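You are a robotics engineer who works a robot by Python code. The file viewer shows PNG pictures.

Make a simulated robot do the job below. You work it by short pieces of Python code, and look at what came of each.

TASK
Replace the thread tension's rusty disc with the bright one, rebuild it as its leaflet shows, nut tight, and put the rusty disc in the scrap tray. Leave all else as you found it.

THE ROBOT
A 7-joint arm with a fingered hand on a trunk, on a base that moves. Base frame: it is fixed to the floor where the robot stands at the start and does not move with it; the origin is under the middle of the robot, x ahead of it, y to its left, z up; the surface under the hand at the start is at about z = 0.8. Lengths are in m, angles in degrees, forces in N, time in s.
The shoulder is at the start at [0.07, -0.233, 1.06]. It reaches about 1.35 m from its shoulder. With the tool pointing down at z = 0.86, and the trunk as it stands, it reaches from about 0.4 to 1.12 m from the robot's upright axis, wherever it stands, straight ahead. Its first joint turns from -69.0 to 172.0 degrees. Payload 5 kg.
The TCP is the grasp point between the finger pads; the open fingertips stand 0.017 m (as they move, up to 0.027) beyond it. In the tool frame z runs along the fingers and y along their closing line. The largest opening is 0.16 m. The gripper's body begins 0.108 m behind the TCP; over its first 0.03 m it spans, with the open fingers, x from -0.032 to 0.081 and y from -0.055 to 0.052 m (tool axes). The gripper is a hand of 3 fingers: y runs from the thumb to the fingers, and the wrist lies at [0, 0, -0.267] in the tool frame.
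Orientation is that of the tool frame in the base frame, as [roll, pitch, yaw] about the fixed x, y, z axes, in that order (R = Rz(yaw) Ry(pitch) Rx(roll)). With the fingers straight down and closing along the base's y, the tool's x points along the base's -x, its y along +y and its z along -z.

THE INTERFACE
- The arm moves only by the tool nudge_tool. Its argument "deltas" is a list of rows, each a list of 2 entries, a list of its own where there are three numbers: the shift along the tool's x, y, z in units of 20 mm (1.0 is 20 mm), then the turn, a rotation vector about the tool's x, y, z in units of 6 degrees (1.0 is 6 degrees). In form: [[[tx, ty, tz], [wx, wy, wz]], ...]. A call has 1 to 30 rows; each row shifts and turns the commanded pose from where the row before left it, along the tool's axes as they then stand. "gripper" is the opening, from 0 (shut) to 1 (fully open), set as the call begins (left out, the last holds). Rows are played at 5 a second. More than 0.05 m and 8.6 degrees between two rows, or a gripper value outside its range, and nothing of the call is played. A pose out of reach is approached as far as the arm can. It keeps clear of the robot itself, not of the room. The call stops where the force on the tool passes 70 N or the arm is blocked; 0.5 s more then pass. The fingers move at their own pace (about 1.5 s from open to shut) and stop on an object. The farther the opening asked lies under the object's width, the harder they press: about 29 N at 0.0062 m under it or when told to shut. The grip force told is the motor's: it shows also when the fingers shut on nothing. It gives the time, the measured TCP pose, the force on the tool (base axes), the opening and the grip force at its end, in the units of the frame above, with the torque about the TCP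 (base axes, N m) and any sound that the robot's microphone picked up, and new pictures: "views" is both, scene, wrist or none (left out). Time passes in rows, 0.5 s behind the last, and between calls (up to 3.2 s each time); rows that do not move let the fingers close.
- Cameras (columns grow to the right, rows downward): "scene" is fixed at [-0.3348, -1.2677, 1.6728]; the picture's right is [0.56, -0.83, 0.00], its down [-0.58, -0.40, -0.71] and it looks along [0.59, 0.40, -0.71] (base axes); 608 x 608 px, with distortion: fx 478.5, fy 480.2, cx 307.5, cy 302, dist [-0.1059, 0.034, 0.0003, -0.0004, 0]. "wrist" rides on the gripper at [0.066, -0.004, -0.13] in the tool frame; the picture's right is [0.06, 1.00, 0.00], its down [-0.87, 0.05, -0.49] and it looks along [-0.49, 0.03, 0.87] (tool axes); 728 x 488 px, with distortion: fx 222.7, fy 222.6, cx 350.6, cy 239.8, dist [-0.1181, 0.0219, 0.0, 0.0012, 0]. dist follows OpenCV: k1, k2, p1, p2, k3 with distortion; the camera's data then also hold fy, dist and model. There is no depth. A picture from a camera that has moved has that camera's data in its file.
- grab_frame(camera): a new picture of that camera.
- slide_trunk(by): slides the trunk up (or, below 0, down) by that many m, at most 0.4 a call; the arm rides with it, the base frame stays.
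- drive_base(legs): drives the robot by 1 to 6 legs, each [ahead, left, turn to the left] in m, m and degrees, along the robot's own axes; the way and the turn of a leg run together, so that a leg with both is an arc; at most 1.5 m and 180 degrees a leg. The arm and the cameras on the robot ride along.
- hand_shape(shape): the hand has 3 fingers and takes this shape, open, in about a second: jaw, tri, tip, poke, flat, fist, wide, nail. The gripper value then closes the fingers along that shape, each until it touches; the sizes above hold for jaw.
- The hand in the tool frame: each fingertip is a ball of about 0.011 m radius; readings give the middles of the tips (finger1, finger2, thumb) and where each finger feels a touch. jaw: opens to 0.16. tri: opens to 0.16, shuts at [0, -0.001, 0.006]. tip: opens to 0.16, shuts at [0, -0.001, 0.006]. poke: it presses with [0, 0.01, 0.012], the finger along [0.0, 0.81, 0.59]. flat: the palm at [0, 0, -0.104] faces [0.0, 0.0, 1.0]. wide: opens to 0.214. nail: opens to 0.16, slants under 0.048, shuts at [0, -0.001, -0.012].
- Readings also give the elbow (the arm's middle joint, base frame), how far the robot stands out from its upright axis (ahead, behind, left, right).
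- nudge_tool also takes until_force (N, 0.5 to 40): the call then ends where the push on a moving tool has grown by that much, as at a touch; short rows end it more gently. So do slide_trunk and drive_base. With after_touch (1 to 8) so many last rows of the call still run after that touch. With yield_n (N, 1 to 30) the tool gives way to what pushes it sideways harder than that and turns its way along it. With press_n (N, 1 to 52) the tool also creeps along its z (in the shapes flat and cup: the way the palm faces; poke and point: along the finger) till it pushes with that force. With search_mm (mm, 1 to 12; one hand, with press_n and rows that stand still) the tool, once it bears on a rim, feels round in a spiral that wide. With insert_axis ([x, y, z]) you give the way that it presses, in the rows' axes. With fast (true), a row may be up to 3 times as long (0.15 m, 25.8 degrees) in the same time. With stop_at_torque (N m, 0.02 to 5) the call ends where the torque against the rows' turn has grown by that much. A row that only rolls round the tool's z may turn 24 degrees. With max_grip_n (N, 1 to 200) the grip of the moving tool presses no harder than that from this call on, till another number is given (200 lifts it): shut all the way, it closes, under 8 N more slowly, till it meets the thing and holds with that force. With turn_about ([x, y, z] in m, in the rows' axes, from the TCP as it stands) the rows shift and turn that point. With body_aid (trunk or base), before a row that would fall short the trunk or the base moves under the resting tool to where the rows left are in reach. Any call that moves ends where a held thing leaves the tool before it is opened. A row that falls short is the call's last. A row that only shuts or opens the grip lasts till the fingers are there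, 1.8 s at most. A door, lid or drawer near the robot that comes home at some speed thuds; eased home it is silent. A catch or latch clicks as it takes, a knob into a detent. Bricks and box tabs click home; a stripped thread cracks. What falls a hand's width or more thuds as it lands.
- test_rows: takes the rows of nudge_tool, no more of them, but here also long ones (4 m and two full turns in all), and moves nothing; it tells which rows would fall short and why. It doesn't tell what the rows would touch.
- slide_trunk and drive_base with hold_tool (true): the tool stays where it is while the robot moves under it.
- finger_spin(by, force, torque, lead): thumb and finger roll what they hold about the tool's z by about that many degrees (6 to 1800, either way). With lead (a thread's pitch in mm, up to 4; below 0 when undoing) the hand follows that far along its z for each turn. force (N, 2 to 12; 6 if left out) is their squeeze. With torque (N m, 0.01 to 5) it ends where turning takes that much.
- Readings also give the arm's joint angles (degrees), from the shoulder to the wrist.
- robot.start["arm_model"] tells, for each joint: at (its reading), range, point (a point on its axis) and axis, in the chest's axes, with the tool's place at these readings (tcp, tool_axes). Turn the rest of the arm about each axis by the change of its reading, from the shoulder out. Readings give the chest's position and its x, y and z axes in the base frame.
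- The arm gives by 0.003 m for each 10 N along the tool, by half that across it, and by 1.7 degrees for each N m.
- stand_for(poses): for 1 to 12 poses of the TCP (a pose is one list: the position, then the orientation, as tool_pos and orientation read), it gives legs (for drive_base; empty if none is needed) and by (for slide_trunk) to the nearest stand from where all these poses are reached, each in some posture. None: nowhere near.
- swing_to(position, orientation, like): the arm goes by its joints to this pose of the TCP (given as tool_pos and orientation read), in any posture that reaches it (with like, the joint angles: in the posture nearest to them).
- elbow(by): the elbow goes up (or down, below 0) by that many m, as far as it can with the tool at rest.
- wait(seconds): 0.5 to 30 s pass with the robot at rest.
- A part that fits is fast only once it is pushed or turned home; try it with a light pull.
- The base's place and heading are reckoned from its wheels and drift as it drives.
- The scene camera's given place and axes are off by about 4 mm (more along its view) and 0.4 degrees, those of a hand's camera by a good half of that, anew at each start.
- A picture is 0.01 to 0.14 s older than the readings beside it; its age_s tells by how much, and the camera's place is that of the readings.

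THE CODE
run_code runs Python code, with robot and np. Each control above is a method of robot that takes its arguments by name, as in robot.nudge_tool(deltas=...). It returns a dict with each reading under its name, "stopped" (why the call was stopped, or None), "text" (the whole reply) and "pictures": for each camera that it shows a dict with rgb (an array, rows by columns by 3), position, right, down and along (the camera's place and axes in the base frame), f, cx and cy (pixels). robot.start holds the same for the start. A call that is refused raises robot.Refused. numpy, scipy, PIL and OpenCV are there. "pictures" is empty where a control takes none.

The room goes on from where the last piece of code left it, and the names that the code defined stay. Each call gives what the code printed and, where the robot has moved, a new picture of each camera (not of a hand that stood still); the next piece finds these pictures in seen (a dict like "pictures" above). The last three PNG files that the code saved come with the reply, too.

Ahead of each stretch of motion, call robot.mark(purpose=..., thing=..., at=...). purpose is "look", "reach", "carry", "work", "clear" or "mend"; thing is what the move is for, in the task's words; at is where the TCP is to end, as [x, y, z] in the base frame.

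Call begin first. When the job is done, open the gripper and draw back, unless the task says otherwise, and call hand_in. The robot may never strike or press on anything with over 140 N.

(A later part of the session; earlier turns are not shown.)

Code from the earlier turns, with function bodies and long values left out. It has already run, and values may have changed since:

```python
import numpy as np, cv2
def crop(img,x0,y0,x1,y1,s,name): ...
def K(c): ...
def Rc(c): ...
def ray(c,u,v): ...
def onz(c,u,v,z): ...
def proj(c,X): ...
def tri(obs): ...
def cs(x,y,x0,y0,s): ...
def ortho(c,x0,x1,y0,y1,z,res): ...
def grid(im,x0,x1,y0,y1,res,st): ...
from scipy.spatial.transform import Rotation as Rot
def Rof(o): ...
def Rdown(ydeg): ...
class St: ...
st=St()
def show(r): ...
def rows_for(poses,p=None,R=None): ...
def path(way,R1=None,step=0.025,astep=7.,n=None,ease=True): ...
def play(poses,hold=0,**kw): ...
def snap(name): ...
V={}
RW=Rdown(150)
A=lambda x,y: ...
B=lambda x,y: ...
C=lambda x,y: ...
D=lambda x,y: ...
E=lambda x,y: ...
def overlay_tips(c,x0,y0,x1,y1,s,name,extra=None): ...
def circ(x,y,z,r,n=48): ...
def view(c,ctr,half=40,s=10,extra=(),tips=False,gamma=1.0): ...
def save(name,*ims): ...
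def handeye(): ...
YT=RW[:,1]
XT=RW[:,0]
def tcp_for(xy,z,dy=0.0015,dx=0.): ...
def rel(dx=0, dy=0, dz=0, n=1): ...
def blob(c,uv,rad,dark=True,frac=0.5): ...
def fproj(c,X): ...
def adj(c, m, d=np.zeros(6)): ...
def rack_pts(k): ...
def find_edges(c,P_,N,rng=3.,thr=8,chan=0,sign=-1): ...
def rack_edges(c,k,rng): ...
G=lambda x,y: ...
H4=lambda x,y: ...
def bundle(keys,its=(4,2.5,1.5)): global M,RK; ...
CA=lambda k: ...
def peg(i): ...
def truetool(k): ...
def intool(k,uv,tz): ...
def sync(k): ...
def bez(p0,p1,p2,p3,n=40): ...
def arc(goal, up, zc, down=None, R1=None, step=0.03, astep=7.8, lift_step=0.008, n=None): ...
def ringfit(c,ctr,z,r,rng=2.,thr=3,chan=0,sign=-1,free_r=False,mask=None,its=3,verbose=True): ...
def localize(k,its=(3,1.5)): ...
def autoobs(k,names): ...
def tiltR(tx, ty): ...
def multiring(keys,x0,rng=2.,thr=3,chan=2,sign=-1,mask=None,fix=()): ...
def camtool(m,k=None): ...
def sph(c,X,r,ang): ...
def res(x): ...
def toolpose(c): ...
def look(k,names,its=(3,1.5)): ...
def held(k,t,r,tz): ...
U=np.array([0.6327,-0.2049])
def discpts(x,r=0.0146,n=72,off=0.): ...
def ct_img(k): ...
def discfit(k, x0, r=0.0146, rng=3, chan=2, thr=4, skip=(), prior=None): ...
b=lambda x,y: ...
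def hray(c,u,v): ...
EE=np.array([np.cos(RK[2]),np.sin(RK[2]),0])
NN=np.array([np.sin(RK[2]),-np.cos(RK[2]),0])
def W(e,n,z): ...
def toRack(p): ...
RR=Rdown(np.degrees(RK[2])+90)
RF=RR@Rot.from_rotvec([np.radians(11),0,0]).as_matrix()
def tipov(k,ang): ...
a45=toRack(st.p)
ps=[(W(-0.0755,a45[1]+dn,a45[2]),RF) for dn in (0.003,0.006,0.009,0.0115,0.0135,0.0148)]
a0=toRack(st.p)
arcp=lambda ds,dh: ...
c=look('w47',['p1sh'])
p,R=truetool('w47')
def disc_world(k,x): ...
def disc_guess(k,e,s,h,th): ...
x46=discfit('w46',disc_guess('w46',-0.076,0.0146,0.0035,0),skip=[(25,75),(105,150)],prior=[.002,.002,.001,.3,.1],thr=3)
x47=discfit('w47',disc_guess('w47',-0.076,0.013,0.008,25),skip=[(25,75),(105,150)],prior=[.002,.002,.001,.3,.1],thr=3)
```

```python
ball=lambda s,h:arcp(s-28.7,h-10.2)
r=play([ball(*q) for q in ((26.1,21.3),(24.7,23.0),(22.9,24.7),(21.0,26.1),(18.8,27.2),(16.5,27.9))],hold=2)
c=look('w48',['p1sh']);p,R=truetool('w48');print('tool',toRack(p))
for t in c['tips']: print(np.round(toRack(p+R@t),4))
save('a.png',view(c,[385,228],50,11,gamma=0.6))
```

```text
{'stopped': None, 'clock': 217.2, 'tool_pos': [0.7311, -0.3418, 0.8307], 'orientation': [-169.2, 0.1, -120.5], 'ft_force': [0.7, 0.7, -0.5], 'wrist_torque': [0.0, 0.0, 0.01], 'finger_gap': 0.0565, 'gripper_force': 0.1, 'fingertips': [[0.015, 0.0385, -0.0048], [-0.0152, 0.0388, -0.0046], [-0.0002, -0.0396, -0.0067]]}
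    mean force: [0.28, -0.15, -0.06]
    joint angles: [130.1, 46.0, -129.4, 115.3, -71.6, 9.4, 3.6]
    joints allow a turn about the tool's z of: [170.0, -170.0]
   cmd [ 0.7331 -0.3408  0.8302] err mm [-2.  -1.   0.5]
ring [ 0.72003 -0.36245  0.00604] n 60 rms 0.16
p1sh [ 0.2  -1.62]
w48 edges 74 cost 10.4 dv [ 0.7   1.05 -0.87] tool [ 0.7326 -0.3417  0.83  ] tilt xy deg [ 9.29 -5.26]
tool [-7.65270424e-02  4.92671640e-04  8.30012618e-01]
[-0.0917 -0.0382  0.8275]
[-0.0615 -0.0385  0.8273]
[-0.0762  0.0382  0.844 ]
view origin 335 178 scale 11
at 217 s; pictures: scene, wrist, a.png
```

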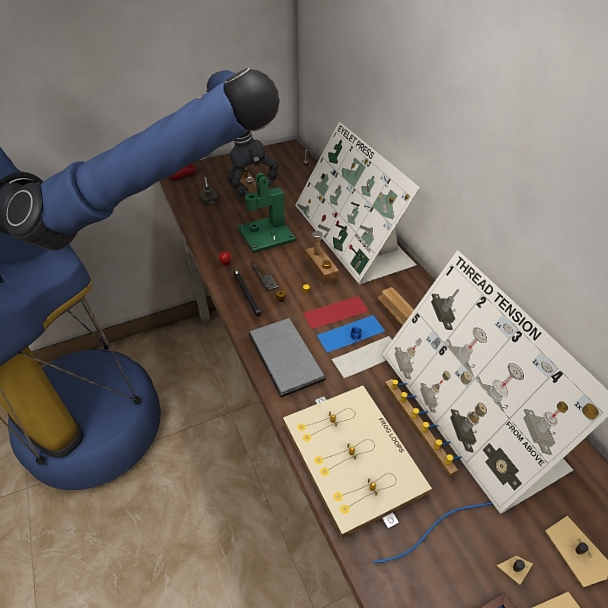

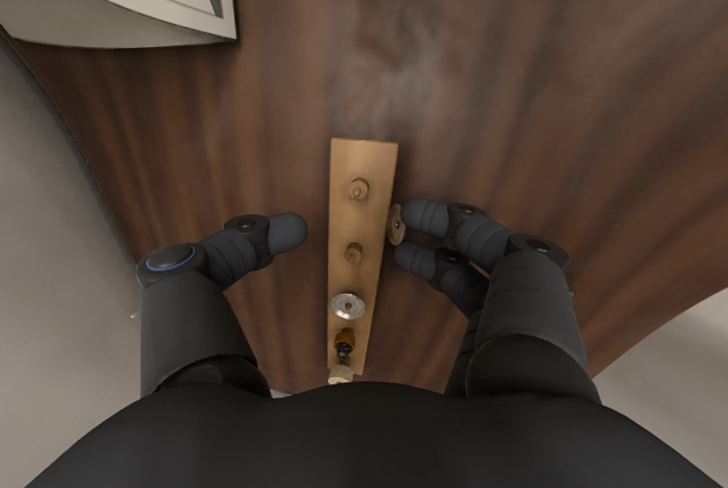

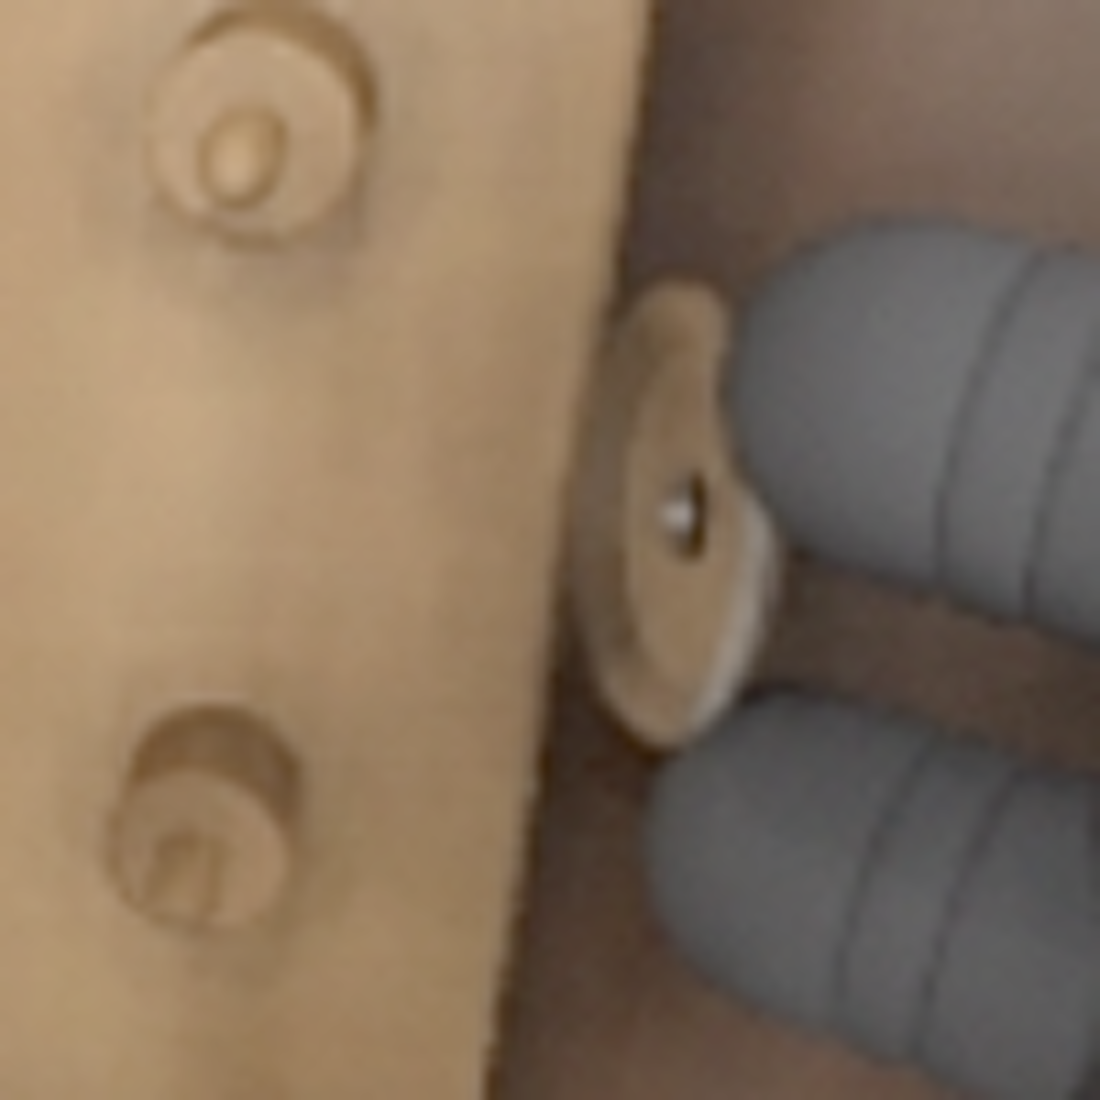

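```python
r=play([ball(*q) for q in ((13.5,27.6),(10,27),(6.5,26.3),(3,25.6),(-0.5,25.2),(-3.0,25.2))],hold=2)
c=look('w49',['p1sh']);p,R=truetool('w49');print('tool',toRack(p))
for t in c['tips']: print(np.round(toRack(p+R@t),4))
save('a.png',view(c,[400,228],55,10,gamma=0.6))
```

```text
{'stopped': None, 'clock': 219.0, 'tool_pos': [0.7496, -0.3506, 0.83], 'orientation': [-169.3, 0.1, -120.5], 'ft_force': [0.2, 0.6, 2.1], 'wrist_torque': [0.05, 0.06, 0.01], 'finger_gap': 0.0565, 'gripper_force': 0.1, 'fingertips': [[0.015, 0.0385, -0.0048], [-0.0152, 0.0388, -0.0046], [-0.0002, -0.0396, -0.0067]]}
    mean force: [-0.3, 0.54, 2.3]
    touch: [[0.0102, 0.0353, 0.0071], [-0.0106, 0.0347, 0.007], -]
    joint angles: [129.6, 45.6, -130.2, 112.5, -70.8, 9.8, 1.4]
    joints allow a turn about the tool's z of: [170.0, -170.0]
   cmd [ 0.7499 -0.3508  0.8275] err mm [-0.3  0.2  2.5]
ring [ 0.72166 -0.3609   0.00619] n 60 rms 0.26
p1sh [-1.14  1.53]
w49 edges 79 cost 10.4 dv [-1.22 -0.22 -0.28] tool [ 0.7504 -0.3508  0.8279] tilt xy deg [ 9.32 -5.14]
tool [-0.07524448  0.02046805  0.82792367]
[-0.0904 -0.0182  0.8254]
[-0.0602 -0.0186  0.8253]
[-0.0749  0.0581  0.8419]
view origin 345 173 scale 10
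at 219 s; pictures: scene, wrist, a.png
```

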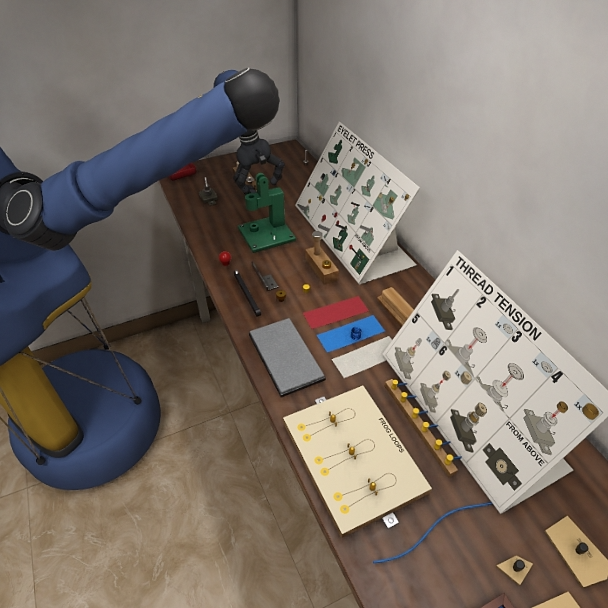

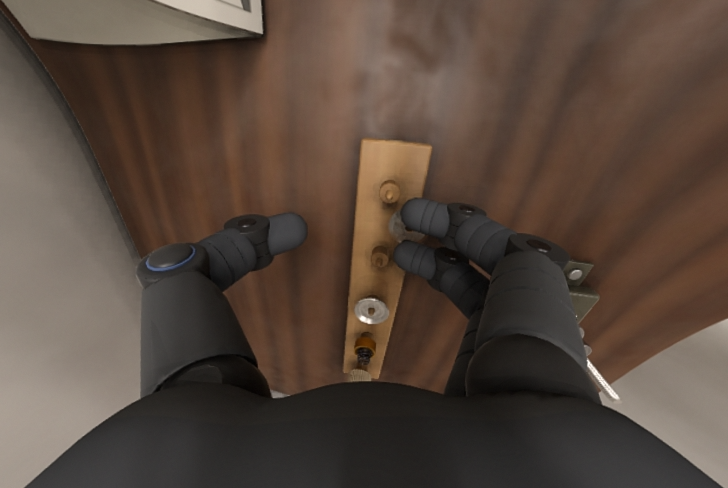

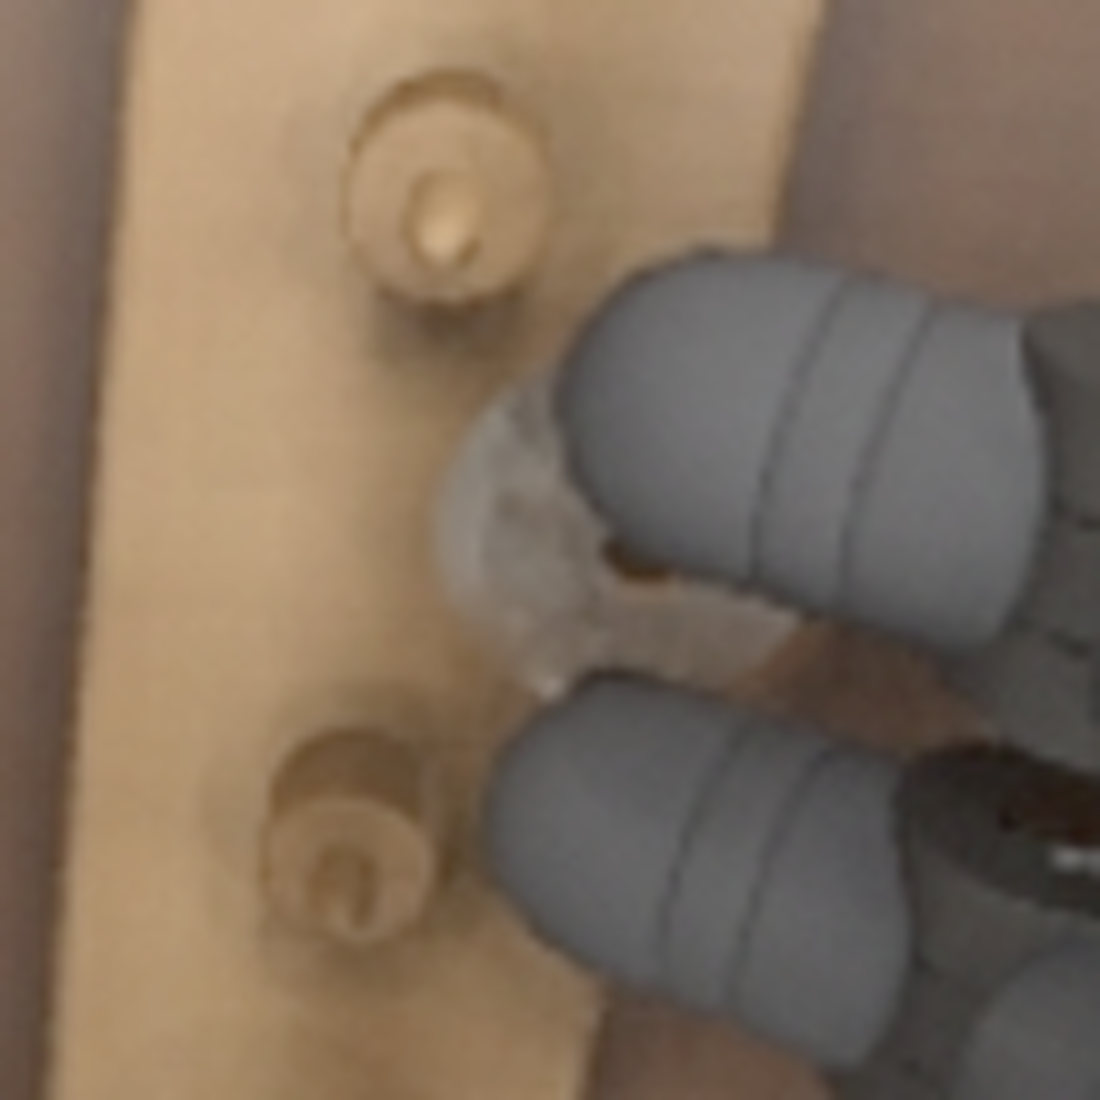

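```python
st.p=truetool('w49')[0]
RG=RR@Rot.from_rotvec([np.radians(9.5),0,0]).as_matrix()
g=W(-0.076,-0.0155,0.820)
robot.mark(purpose='reach',thing='the bright disc, now dome up',at=list(W(-0.076,-0.0155,0.808)))
ps=arc(g,0.005,0.835,0.833,RG,step=0.009,lift_step=0.0025)
r=play(ps[:2])
r=play(ps[2:],gripper=0.21,hold=1)
c=look('w50',['p1sh']);p,R=truetool('w50');print('tool',toRack(p))
xd=ringfit(c,W(-0.076,-0.0165,0)[:2],0.8112,0.0146,chan=2,rng=5,free_r=True);print('disc',toRack([xd[0],xd[1],0.8112]))
save('a.png',view(c,[355,222],50,11,[circ(*xd[:2],0.8112,0.0146)],gamma=0.7))
```

```text
{'stopped': None, 'clock': 219.9, 'tool_pos': [0.7508, -0.3499, 0.8336], 'orientation': [-169.2, 0.2, -120.6], 'ft_force': [-0.8, -0.3, -0.5], 'wrist_torque': [0.02, 0.0, 0.02], 'finger_gap': 0.0567, 'gripper_force': 0.1, 'fingertips': [[0.015, 0.0385, -0.0048], [-0.0152, 0.0388, -0.0046], [-0.0002, -0.0396, -0.0067]]}
    joint angles: [129.9, 45.5, -130.0, 112.5, -71.2, 10.0, 1.4]
    joints allow a turn about the tool's z of: [170.0, -170.0]
   cmd [ 0.7504 -0.3508  0.8329] err mm [0.4 0.9 0.7]
{'stopped': None, 'clock': 221.7, 'tool_pos': [0.7187, -0.3338, 0.8197], 'orientation': [-170.1, 0.2, -120.6], 'ft_force': [-0.8, -1.1, -0.3], 'wrist_torque': [0.0, 0.01, 0.01], 'finger_gap': 0.0331, 'gripper_force': 0.0, 'fingertips': [[0.015, 0.0269, -0.0119], [-0.0149, 0.0269, -0.0112], [0.0009, -0.0278, -0.0124]]}
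    joint angles: [129.8, 46.0, -129.7, 116.9, -70.8, 9.5, 5.2]
    joints allow a turn about the tool's z of: [170.0, -180.0]
   cmd [ 0.7191 -0.3331  0.82  ] err mm [-0.4 -0.7 -0.3]
ring [ 0.72093 -0.36292  0.00608] n 60 rms 0.25
p1sh [-1.48 -1.78]
w50 edges 72 cost 13.6 dv [ 0.09  1.62 -1.21] tool [ 0.719  -0.3337  0.8187] tilt xy deg [ 8.49 -4.79]
tool [-0.07660912 -0.01524835  0.81872015]
ring [ 0.71701 -0.33224  0.01387] n 54 rms 0.5
disc [-0.07633818 -0.01773589  0.8112    ]
view origin 305 172 scale 11
at 222 s; pictures: scene, wrist, a.png
```

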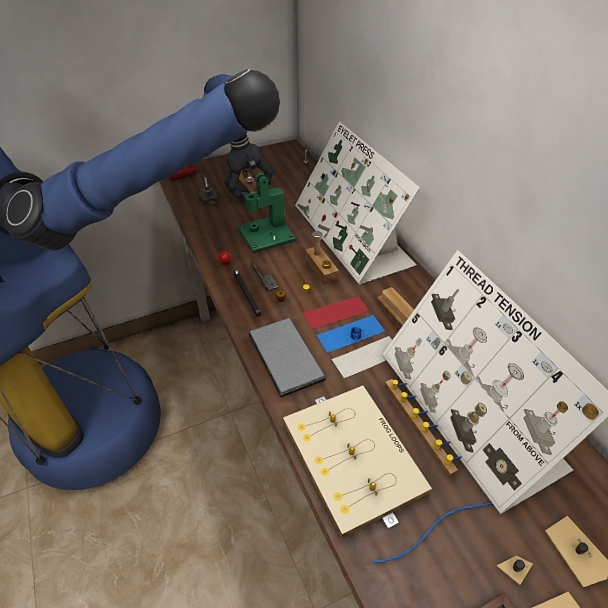

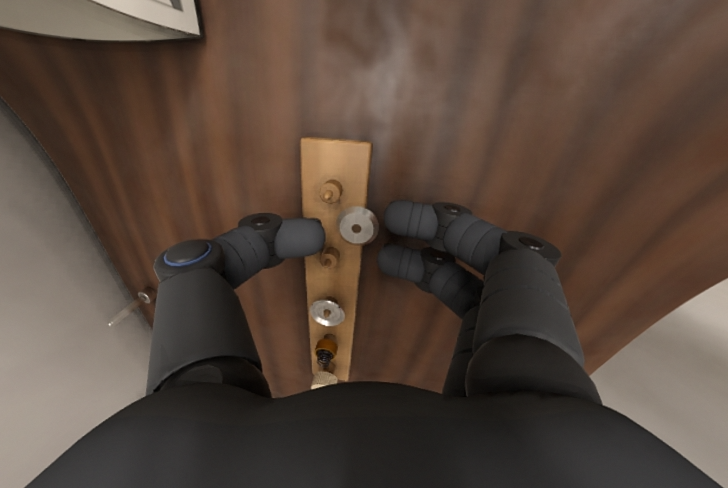

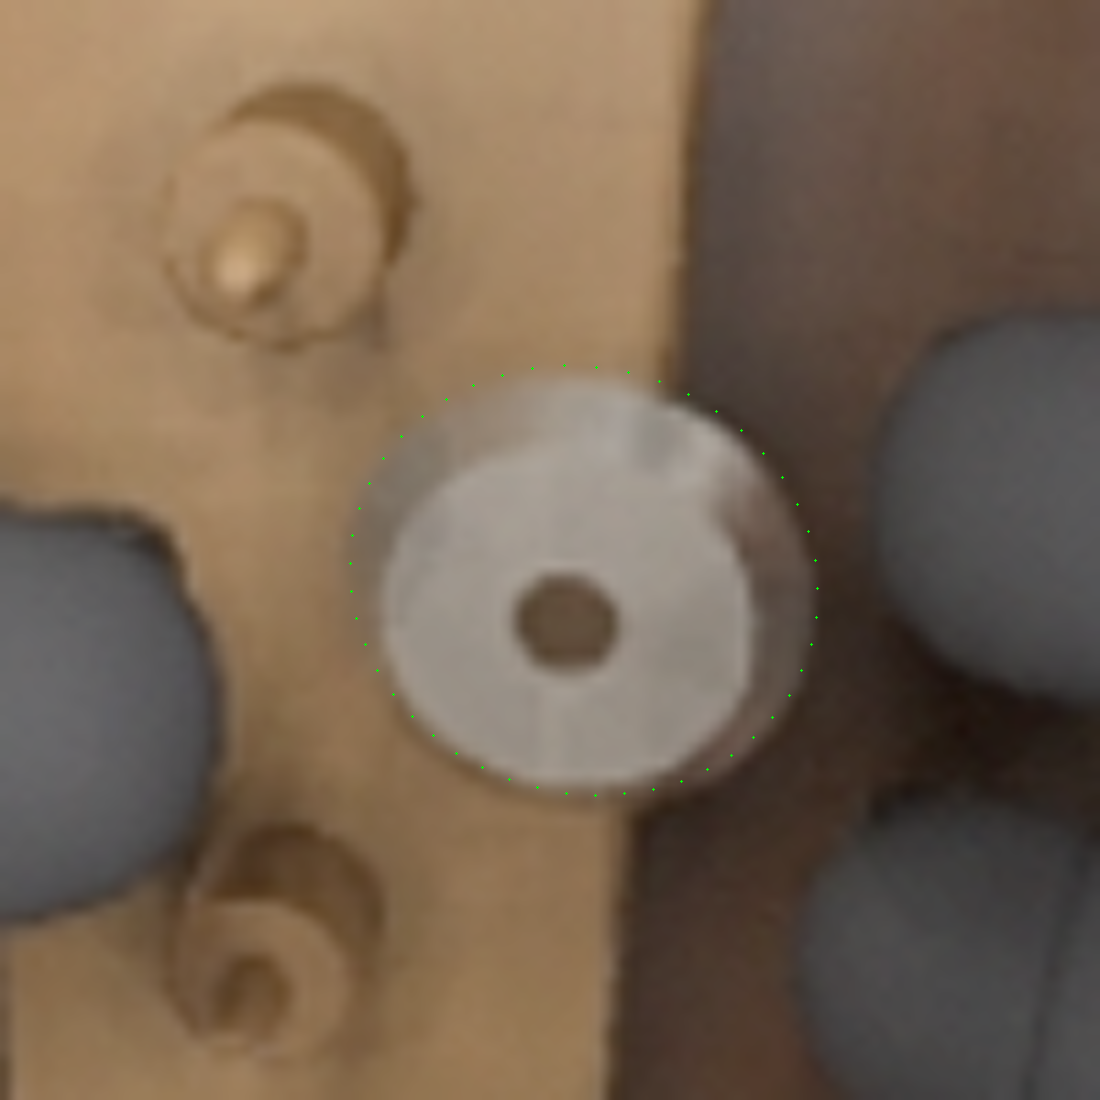

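```python
st.p=truetool('w50')[0]
ps=[(W(-0.0764,-0.0163,z),RG) for z in (0.8155,0.8125,0.8100,0.8085,0.8072)]
r=play(ps,until_force=2,hold=1)
c=look('w51',['p1sh']);p,R=truetool('w51');print('tool',toRack(p))
if p[2]<0.8088:
    r=play([],hold=1,gripper=0.0,max_grip_n=5)
    c=look('w52',['p1sh']);p,R=truetool('w52');print('tool',toRack(p))
save('a.png',view(CA('w51'),[355,228],45,8,gamma=0.7),view(c,[355,228],45,8,gamma=0.7))
```

```text
{'stopped': None, 'clock': 223.1, 'tool_pos': [0.7181, -0.3329, 0.8062], 'orientation': [-170.3, 0.2, -120.5], 'ft_force': [-0.9, -0.2, -0.4], 'wrist_torque': [0.03, -0.02, -0.01], 'finger_gap': 0.0324, 'gripper_force': 0.1, 'fingertips': [[0.015, 0.0269, -0.0119], [-0.0149, 0.0269, -0.0112], [0.0001, -0.0286, -0.0128]]}
    joint angles: [128.7, 46.1, -129.8, 117.1, -70.3, 8.4, 5.5]
    joints allow a turn about the tool's z of: [170.0, -180.0]
   cmd [ 0.7182 -0.333   0.8072] err mm [-0.1  0.1 -1. ]
ring [ 0.71939 -0.36148  0.00603] n 60 rms 0.3
p1sh [ 1.88 -0.8 ]
w51 edges 65 cost 8.7 dv [ 1.16 -0.01  0.01] tool [ 0.7184 -0.3331  0.8059] tilt xy deg [ 8.4  -4.81]
tool [-0.07632414 -0.01607368  0.8059481 ]
{'stopped': None, 'clock': 224.4, 'tool_pos': [0.7179, -0.3336, 0.8079], 'orientation': [-170.2, 0.2, -120.5], 'ft_force': [0.0, -0.4, 2.9], 'wrist_torque': [-0.03, 0.03, -0.01], 'finger_gap': 0.0129, 'gripper_force': 5.1, 'fingertips': [[0.0151, 0.016, -0.0128], [-0.0146, 0.0139, -0.0119], [0.0003, -0.022, -0.0129]]}
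    mean force: [0.3, 0.14, 1.34]
    touch: [[0.0093, 0.0092, -0.0054], [-0.0099, 0.0077, -0.0064], [0.0004, -0.0133, -0.0039]]
    joint angles: [128.8, 46.1, -129.8, 117.1, -70.3, 8.4, 5.5]
    joints allow a turn about the tool's z of: [170.0, -180.0]
   cmd [ 0.7182 -0.333   0.8072] err mm [-0.3 -0.6  0.7]
ring [ 0.71985 -0.36169  0.00604] n 60 rms 0.27
p1sh [ 1.02 -0.79]
w52 edges 65 cost 8.6 dv [ 0.78  0.24 -0.2 ] tool [ 0.7185 -0.3331  0.8066] tilt xy deg [ 8.51 -4.79]
tool [-0.07626823 -0.01599823  0.80662597]
view origin 310 183 scale 8
view origin 310 183 scale 8
at 224 s; pictures: scene, wrist, a.png
```

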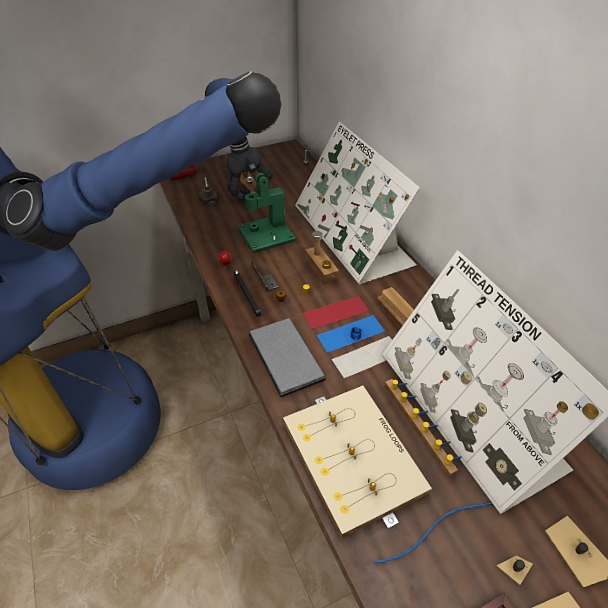

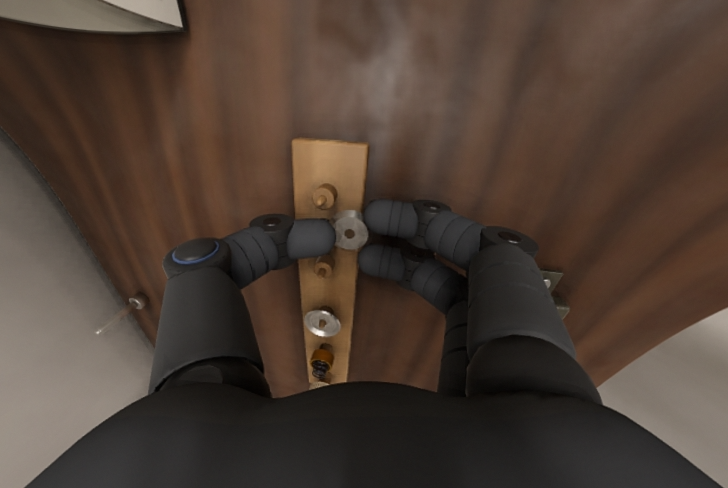

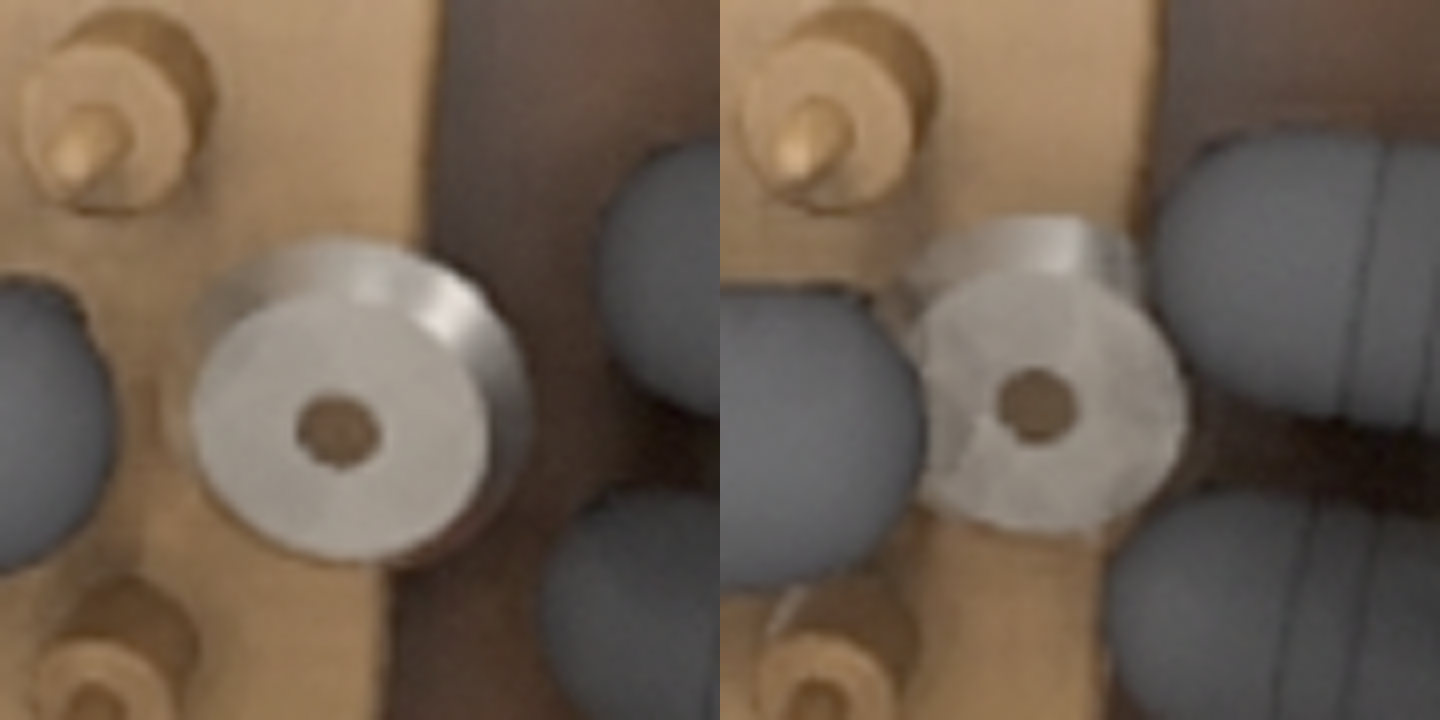

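```python
st.p=truetool('w52')[0]
robot.mark(purpose='carry',thing='the bright disc, dome up, to the stud',at=list(tcp_for(U,0.842,dy=0.001)))
p0=st.p.copy()
Rx=lambda d:RR@Rot.from_rotvec([np.radians(d),0,0]).as_matrix()
r=play([(p0+[0,0,z],Rx(d)) for z,d in ((0.001,9.5),(0.0025,9),(0.005,7),(0.008,4),(0.011,1))],hold=3)
c=look('w53',['p1sh'])
save('a.png',view(CA('w52'),[355,228],45,8,gamma=0.7),view(c,[355,228],45,8,gamma=0.7))
```

```text
{'stopped': None, 'clock': 226.2, 'tool_pos': [0.7171, -0.3315, 0.8182], 'orientation': [-178.8, 0.3, -120.6], 'ft_force': [0.3, 0.3, -0.5], 'wrist_torque': [0.0, 0.03, 0.01], 'finger_gap': 0.0104, 'gripper_force': 4.9, 'fingertips': [[0.014, 0.0136, -0.0121], [-0.0151, 0.0132, -0.012], [0.0005, -0.02, -0.0132]]}
    mean force: [-0.21, -0.11, -0.29]
    touch: [[0.0086, 0.0094, -0.0037], [-0.0099, 0.0084, -0.0037], [-0.0004, -0.0133, -0.0033]]
    joint angles: [128.1, 46.1, -128.9, 111.6, -71.5, 18.5, 0.6]
    joints allow a turn about the tool's z of: [170.0, -170.0]
   cmd [ 0.7185 -0.3331  0.8176] err mm [-1.4  1.6  0.6]
ring [ 0.72032 -0.36107  0.00606] n 60 rms 0.18
p1sh [0.83 0.42]
w53 edges 54 cost 7.7 dv [ 0.32 -0.24 -0.44] tool [ 0.7186 -0.3323  0.8179] tilt xy deg [ 1.25 -0.32]
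view origin 310 183 scale 8
view origin 310 183 scale 8
at 226 s; pictures: scene, wrist, a.png
```

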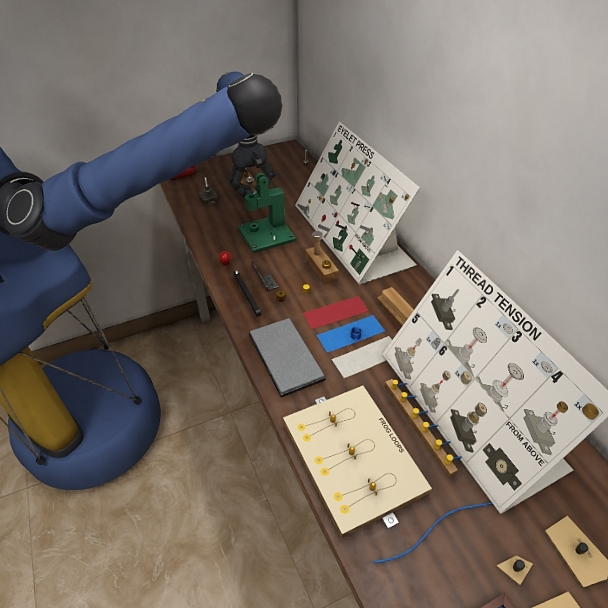

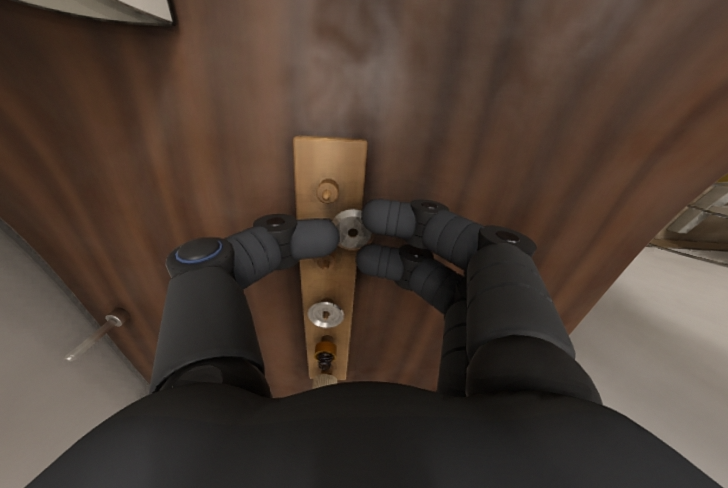

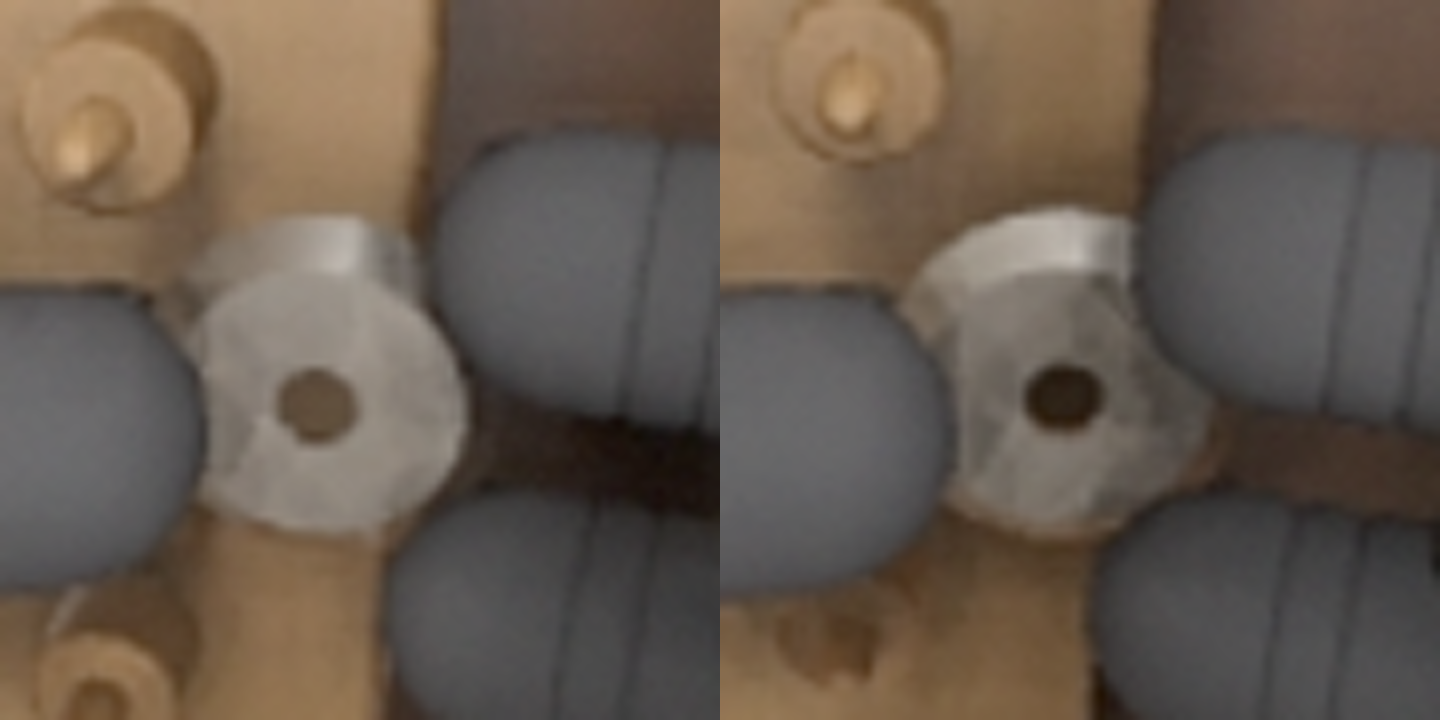

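```python
h=blob(V['w53'],cs(1063-720,398,310,183,8),8);d_t=intool('w53',h,-0.0052);print(h,d_t)
st.p=truetool('w53')[0]
goal=tcp_for(U,0.8775,dy=d_t[1],dx=d_t[0])
ps=arc(goal+[0,0,0.010],0.012,0.915,0.915,RW,step=0.025,lift_step=0.006)+[(goal+[0,0,0.004],RW),(goal,RW)]
r=play(ps,hold=1)
c=look('w54',['sR'])
h=blob(V['w54'],h,8);d_t=intool('w54',h,-0.0052);print(h,d_t)
p,R=truetool('w54');q=p+R@d_t;print(q,'offset mm',RW.T[:2,:2]@(q[:2]-U)*1e3)
save('a.png',view(c,[353,225],32,16,[circ(*U,0.877,0.0021,20),circ(*U,q[2],0.0034,24)],gamma=0.7))
```

```text
[352.61963935 232.19162329] [ 0.00044488  0.00038964 -0.0052    ]
{'stopped': None, 'clock': 229.3, 'tool_pos': [0.6313, -0.2066, 0.8775], 'orientation': [-179.9, 0.0, -120.1], 'ft_force': [-0.1, -0.6, 0.0], 'wrist_torque': [-0.02, 0.0, 0.0], 'finger_gap': 0.0101, 'gripper_force': 4.8, 'fingertips': [[0.014, 0.0136, -0.0121], [-0.0151, 0.0132, -0.012], [0.0005, -0.02, -0.0132]]}
    touch: [[0.0099, 0.0099, -0.0029], [-0.011, 0.0072, -0.0039], [-0.0014, -0.0125, -0.0039]]
    joint angles: [131.6, 40.0, -120.5, 123.1, -71.8, 24.4, 18.7]
    joints allow a turn about the tool's z of: [150.0, -190.0]
   cmd [ 0.6333 -0.2047  0.8775] err mm [-2.  -1.9  0. ]
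sR [-1.5  -0.62]
w54 edges 61 cost 6.1 dv [-0.71  0.64  1.35] tool [ 0.632  -0.2056  0.877 ] tilt xy deg [ 0.15 -0.12]
[353.7433362  232.34684059] [ 0.00030609  0.00093682 -0.0052    ]
[ 0.63101355 -0.20535746  0.88219378] offset mm [1.23939836 1.23177738]
view origin 321 193 scale 16
at 229 s; pictures: scene, wrist, a.png
```

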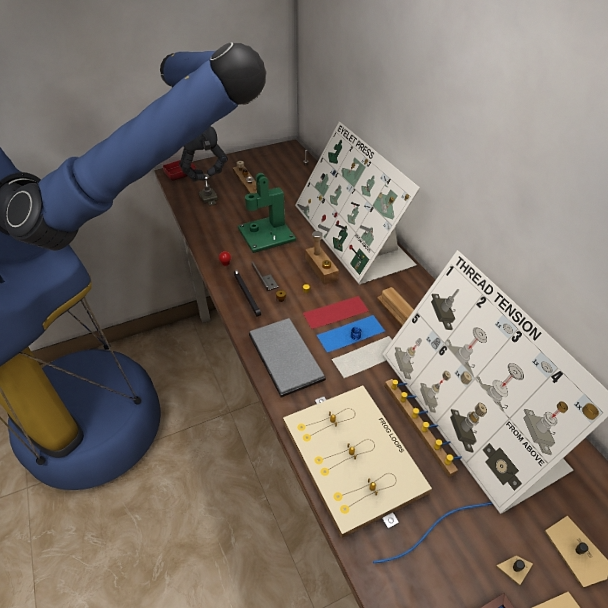

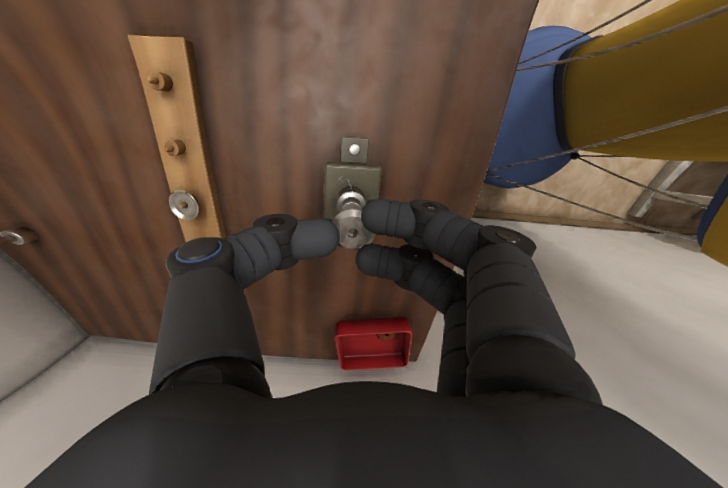

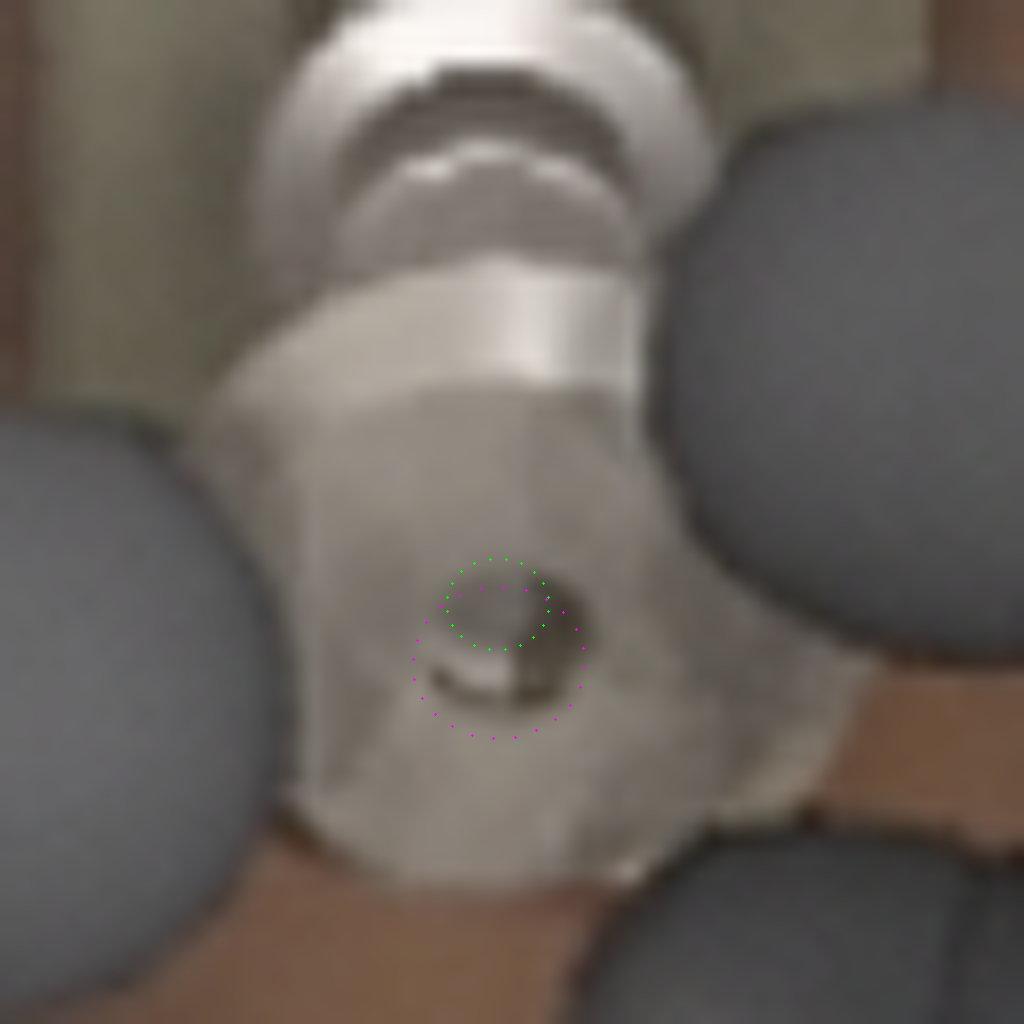

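```python
c=CA('w54');d_t=intool('w54',(352.5,232.25),-0.0052)
p,R=truetool('w54');q=p+R@d_t;print(d_t,q,'offset mm',RW.T[:2,:2]@(q[:2]-U)*1e3)
ring=multiring(['w54','w35','w29','w17'],[*U,0.831,0.0112],chan=None,mask=lambda k,t:((t>170)&(t<300)) if k in('w54','w35') else (t>250)&(t<330))
xr=ringfit(c,U,ring[2],ring[3],chan=None,mask=lambda t:(t>165)&(t<320));print('post vs U mm',RW.T[:2,:2]@(xr[:2]-U)*1e3)
for k in ('w26','w33','w35','w32','w20'):
    cc=CA(k);uv=fproj(cc,[*U,0.877])[0];print(k,np.round(uv,1))
save('a.png',*[view(CA(k),[*U,0.877],10,18,[circ(*U,0.877,0.0021,16)]) for k in ('w26','w33','w35','w32')])
save('b.png',view(c,[352,205],28,16,[circ(*U,ring[2],ring[3]),circ(*U,0.8457,0.008)],gamma=0.8))
```

```text
[ 0.00033188  0.00014945 -0.0052    ] [ 0.63168177 -0.20577472  0.88219639] offset mm [1.26664205 0.44445782]
ring [ 0.63256 -0.20476  0.83033  0.01186] n 63 rms 0.24
ring [ 0.63273 -0.20519  0.01186] n 26 rms 0.11
post vs U mm [ 0.23304709 -0.16741505]
w26 [359.6 256.1]
w33 [356.  260.8]
w35 [353.3 250. ]
w32 [354.3 251.1]
w20 [355.1 234.9]
view origin 350 246 scale 18
view origin 346 251 scale 18
view origin 343 240 scale 18
view origin 344 241 scale 18
view origin 324 177 scale 16
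at 229 s; pictures: a.png, b.png
```

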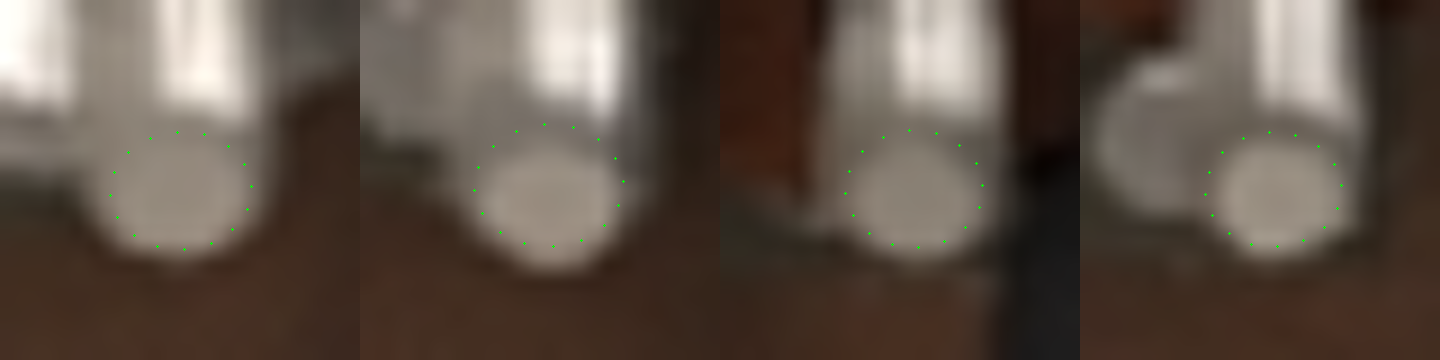

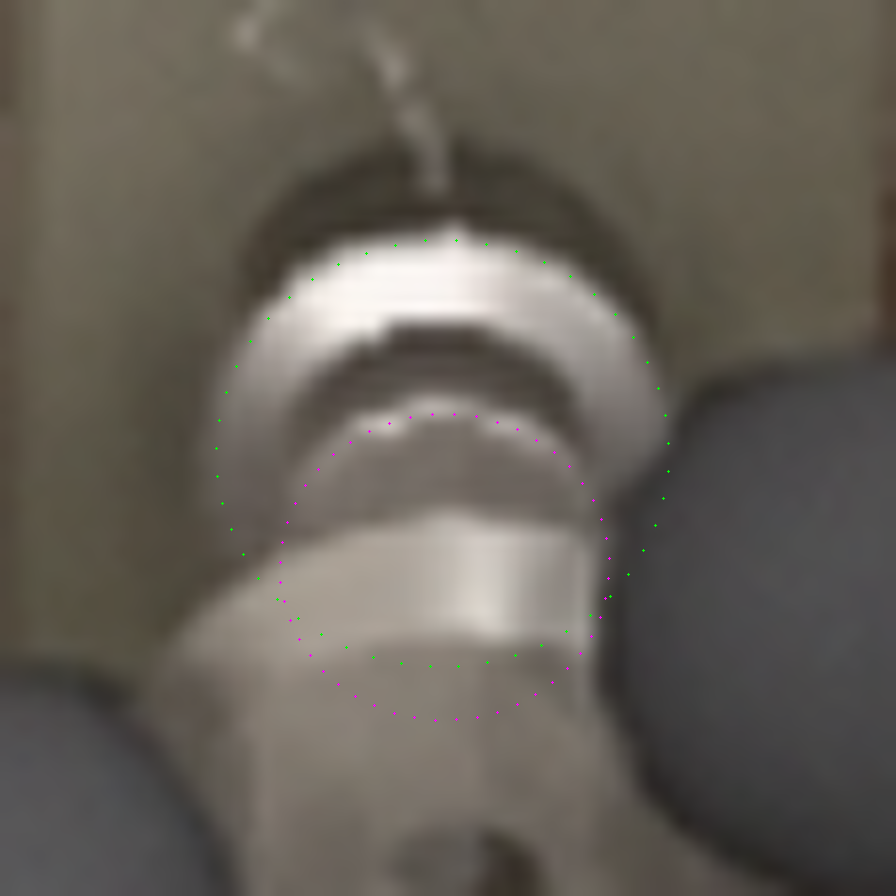

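```python
st.p=truetool('w54')[0]
g=st.p-0.0011*XT-0.0005*YT
r=play([(np.r_[g[:2],z],RW) for z in (0.876,0.8745,0.873,0.8715,0.870,0.8685,0.867)],until_force=2)
c=look('w55',['sR'])
p,R=truetool('w55');q=p+R@d_t;print(q,'offset mm',RW.T[:2,:2]@(q[:2]-U)*1e3)
save('a.png',view(c,[353,228],32,14,[circ(*U,0.8775,0.0021,20),circ(*U,q[2],0.0034,24)],gamma=0.7))
```

```text
{'stopped': None, 'clock': 231.0, 'tool_pos': [0.6329, -0.2065, 0.8693], 'orientation': [-179.9, 0.0, -120.1], 'ft_force': [-0.7, -0.4, 0.4], 'wrist_torque': [-0.01, 0.02, 0.0], 'finger_gap': 0.0101, 'gripper_force': 4.9, 'fingertips': [[0.014, 0.0136, -0.0121], [-0.0151, 0.0132, -0.012], [0.0005, -0.02, -0.0132]]}
    touch: [[0.009, 0.0104, -0.0039], [-0.0105, 0.0078, -0.0036], [-0.0014, -0.0129, -0.0037]]
    joint angles: [130.8, 40.0, -120.6, 123.1, -71.5, 23.5, 18.7]
    joints allow a turn about the tool's z of: [150.0, -190.0]
   cmd [ 0.633  -0.2049  0.867 ] err mm [-0.1 -1.6  2.3]
sR [-1.78 -1.79]
w55 edges 60 cost 4.9 dv [-0.57  1.68  0.01] tool [ 0.6337 -0.2047  0.8687] tilt xy deg [ 0.19 -0.11]
[ 0.63336746 -0.20494096  0.87386338] offset mm [-0.29825824 -0.59851159]
view origin 321 196 scale 14
at 231 s; pictures: scene, wrist, a.png
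```

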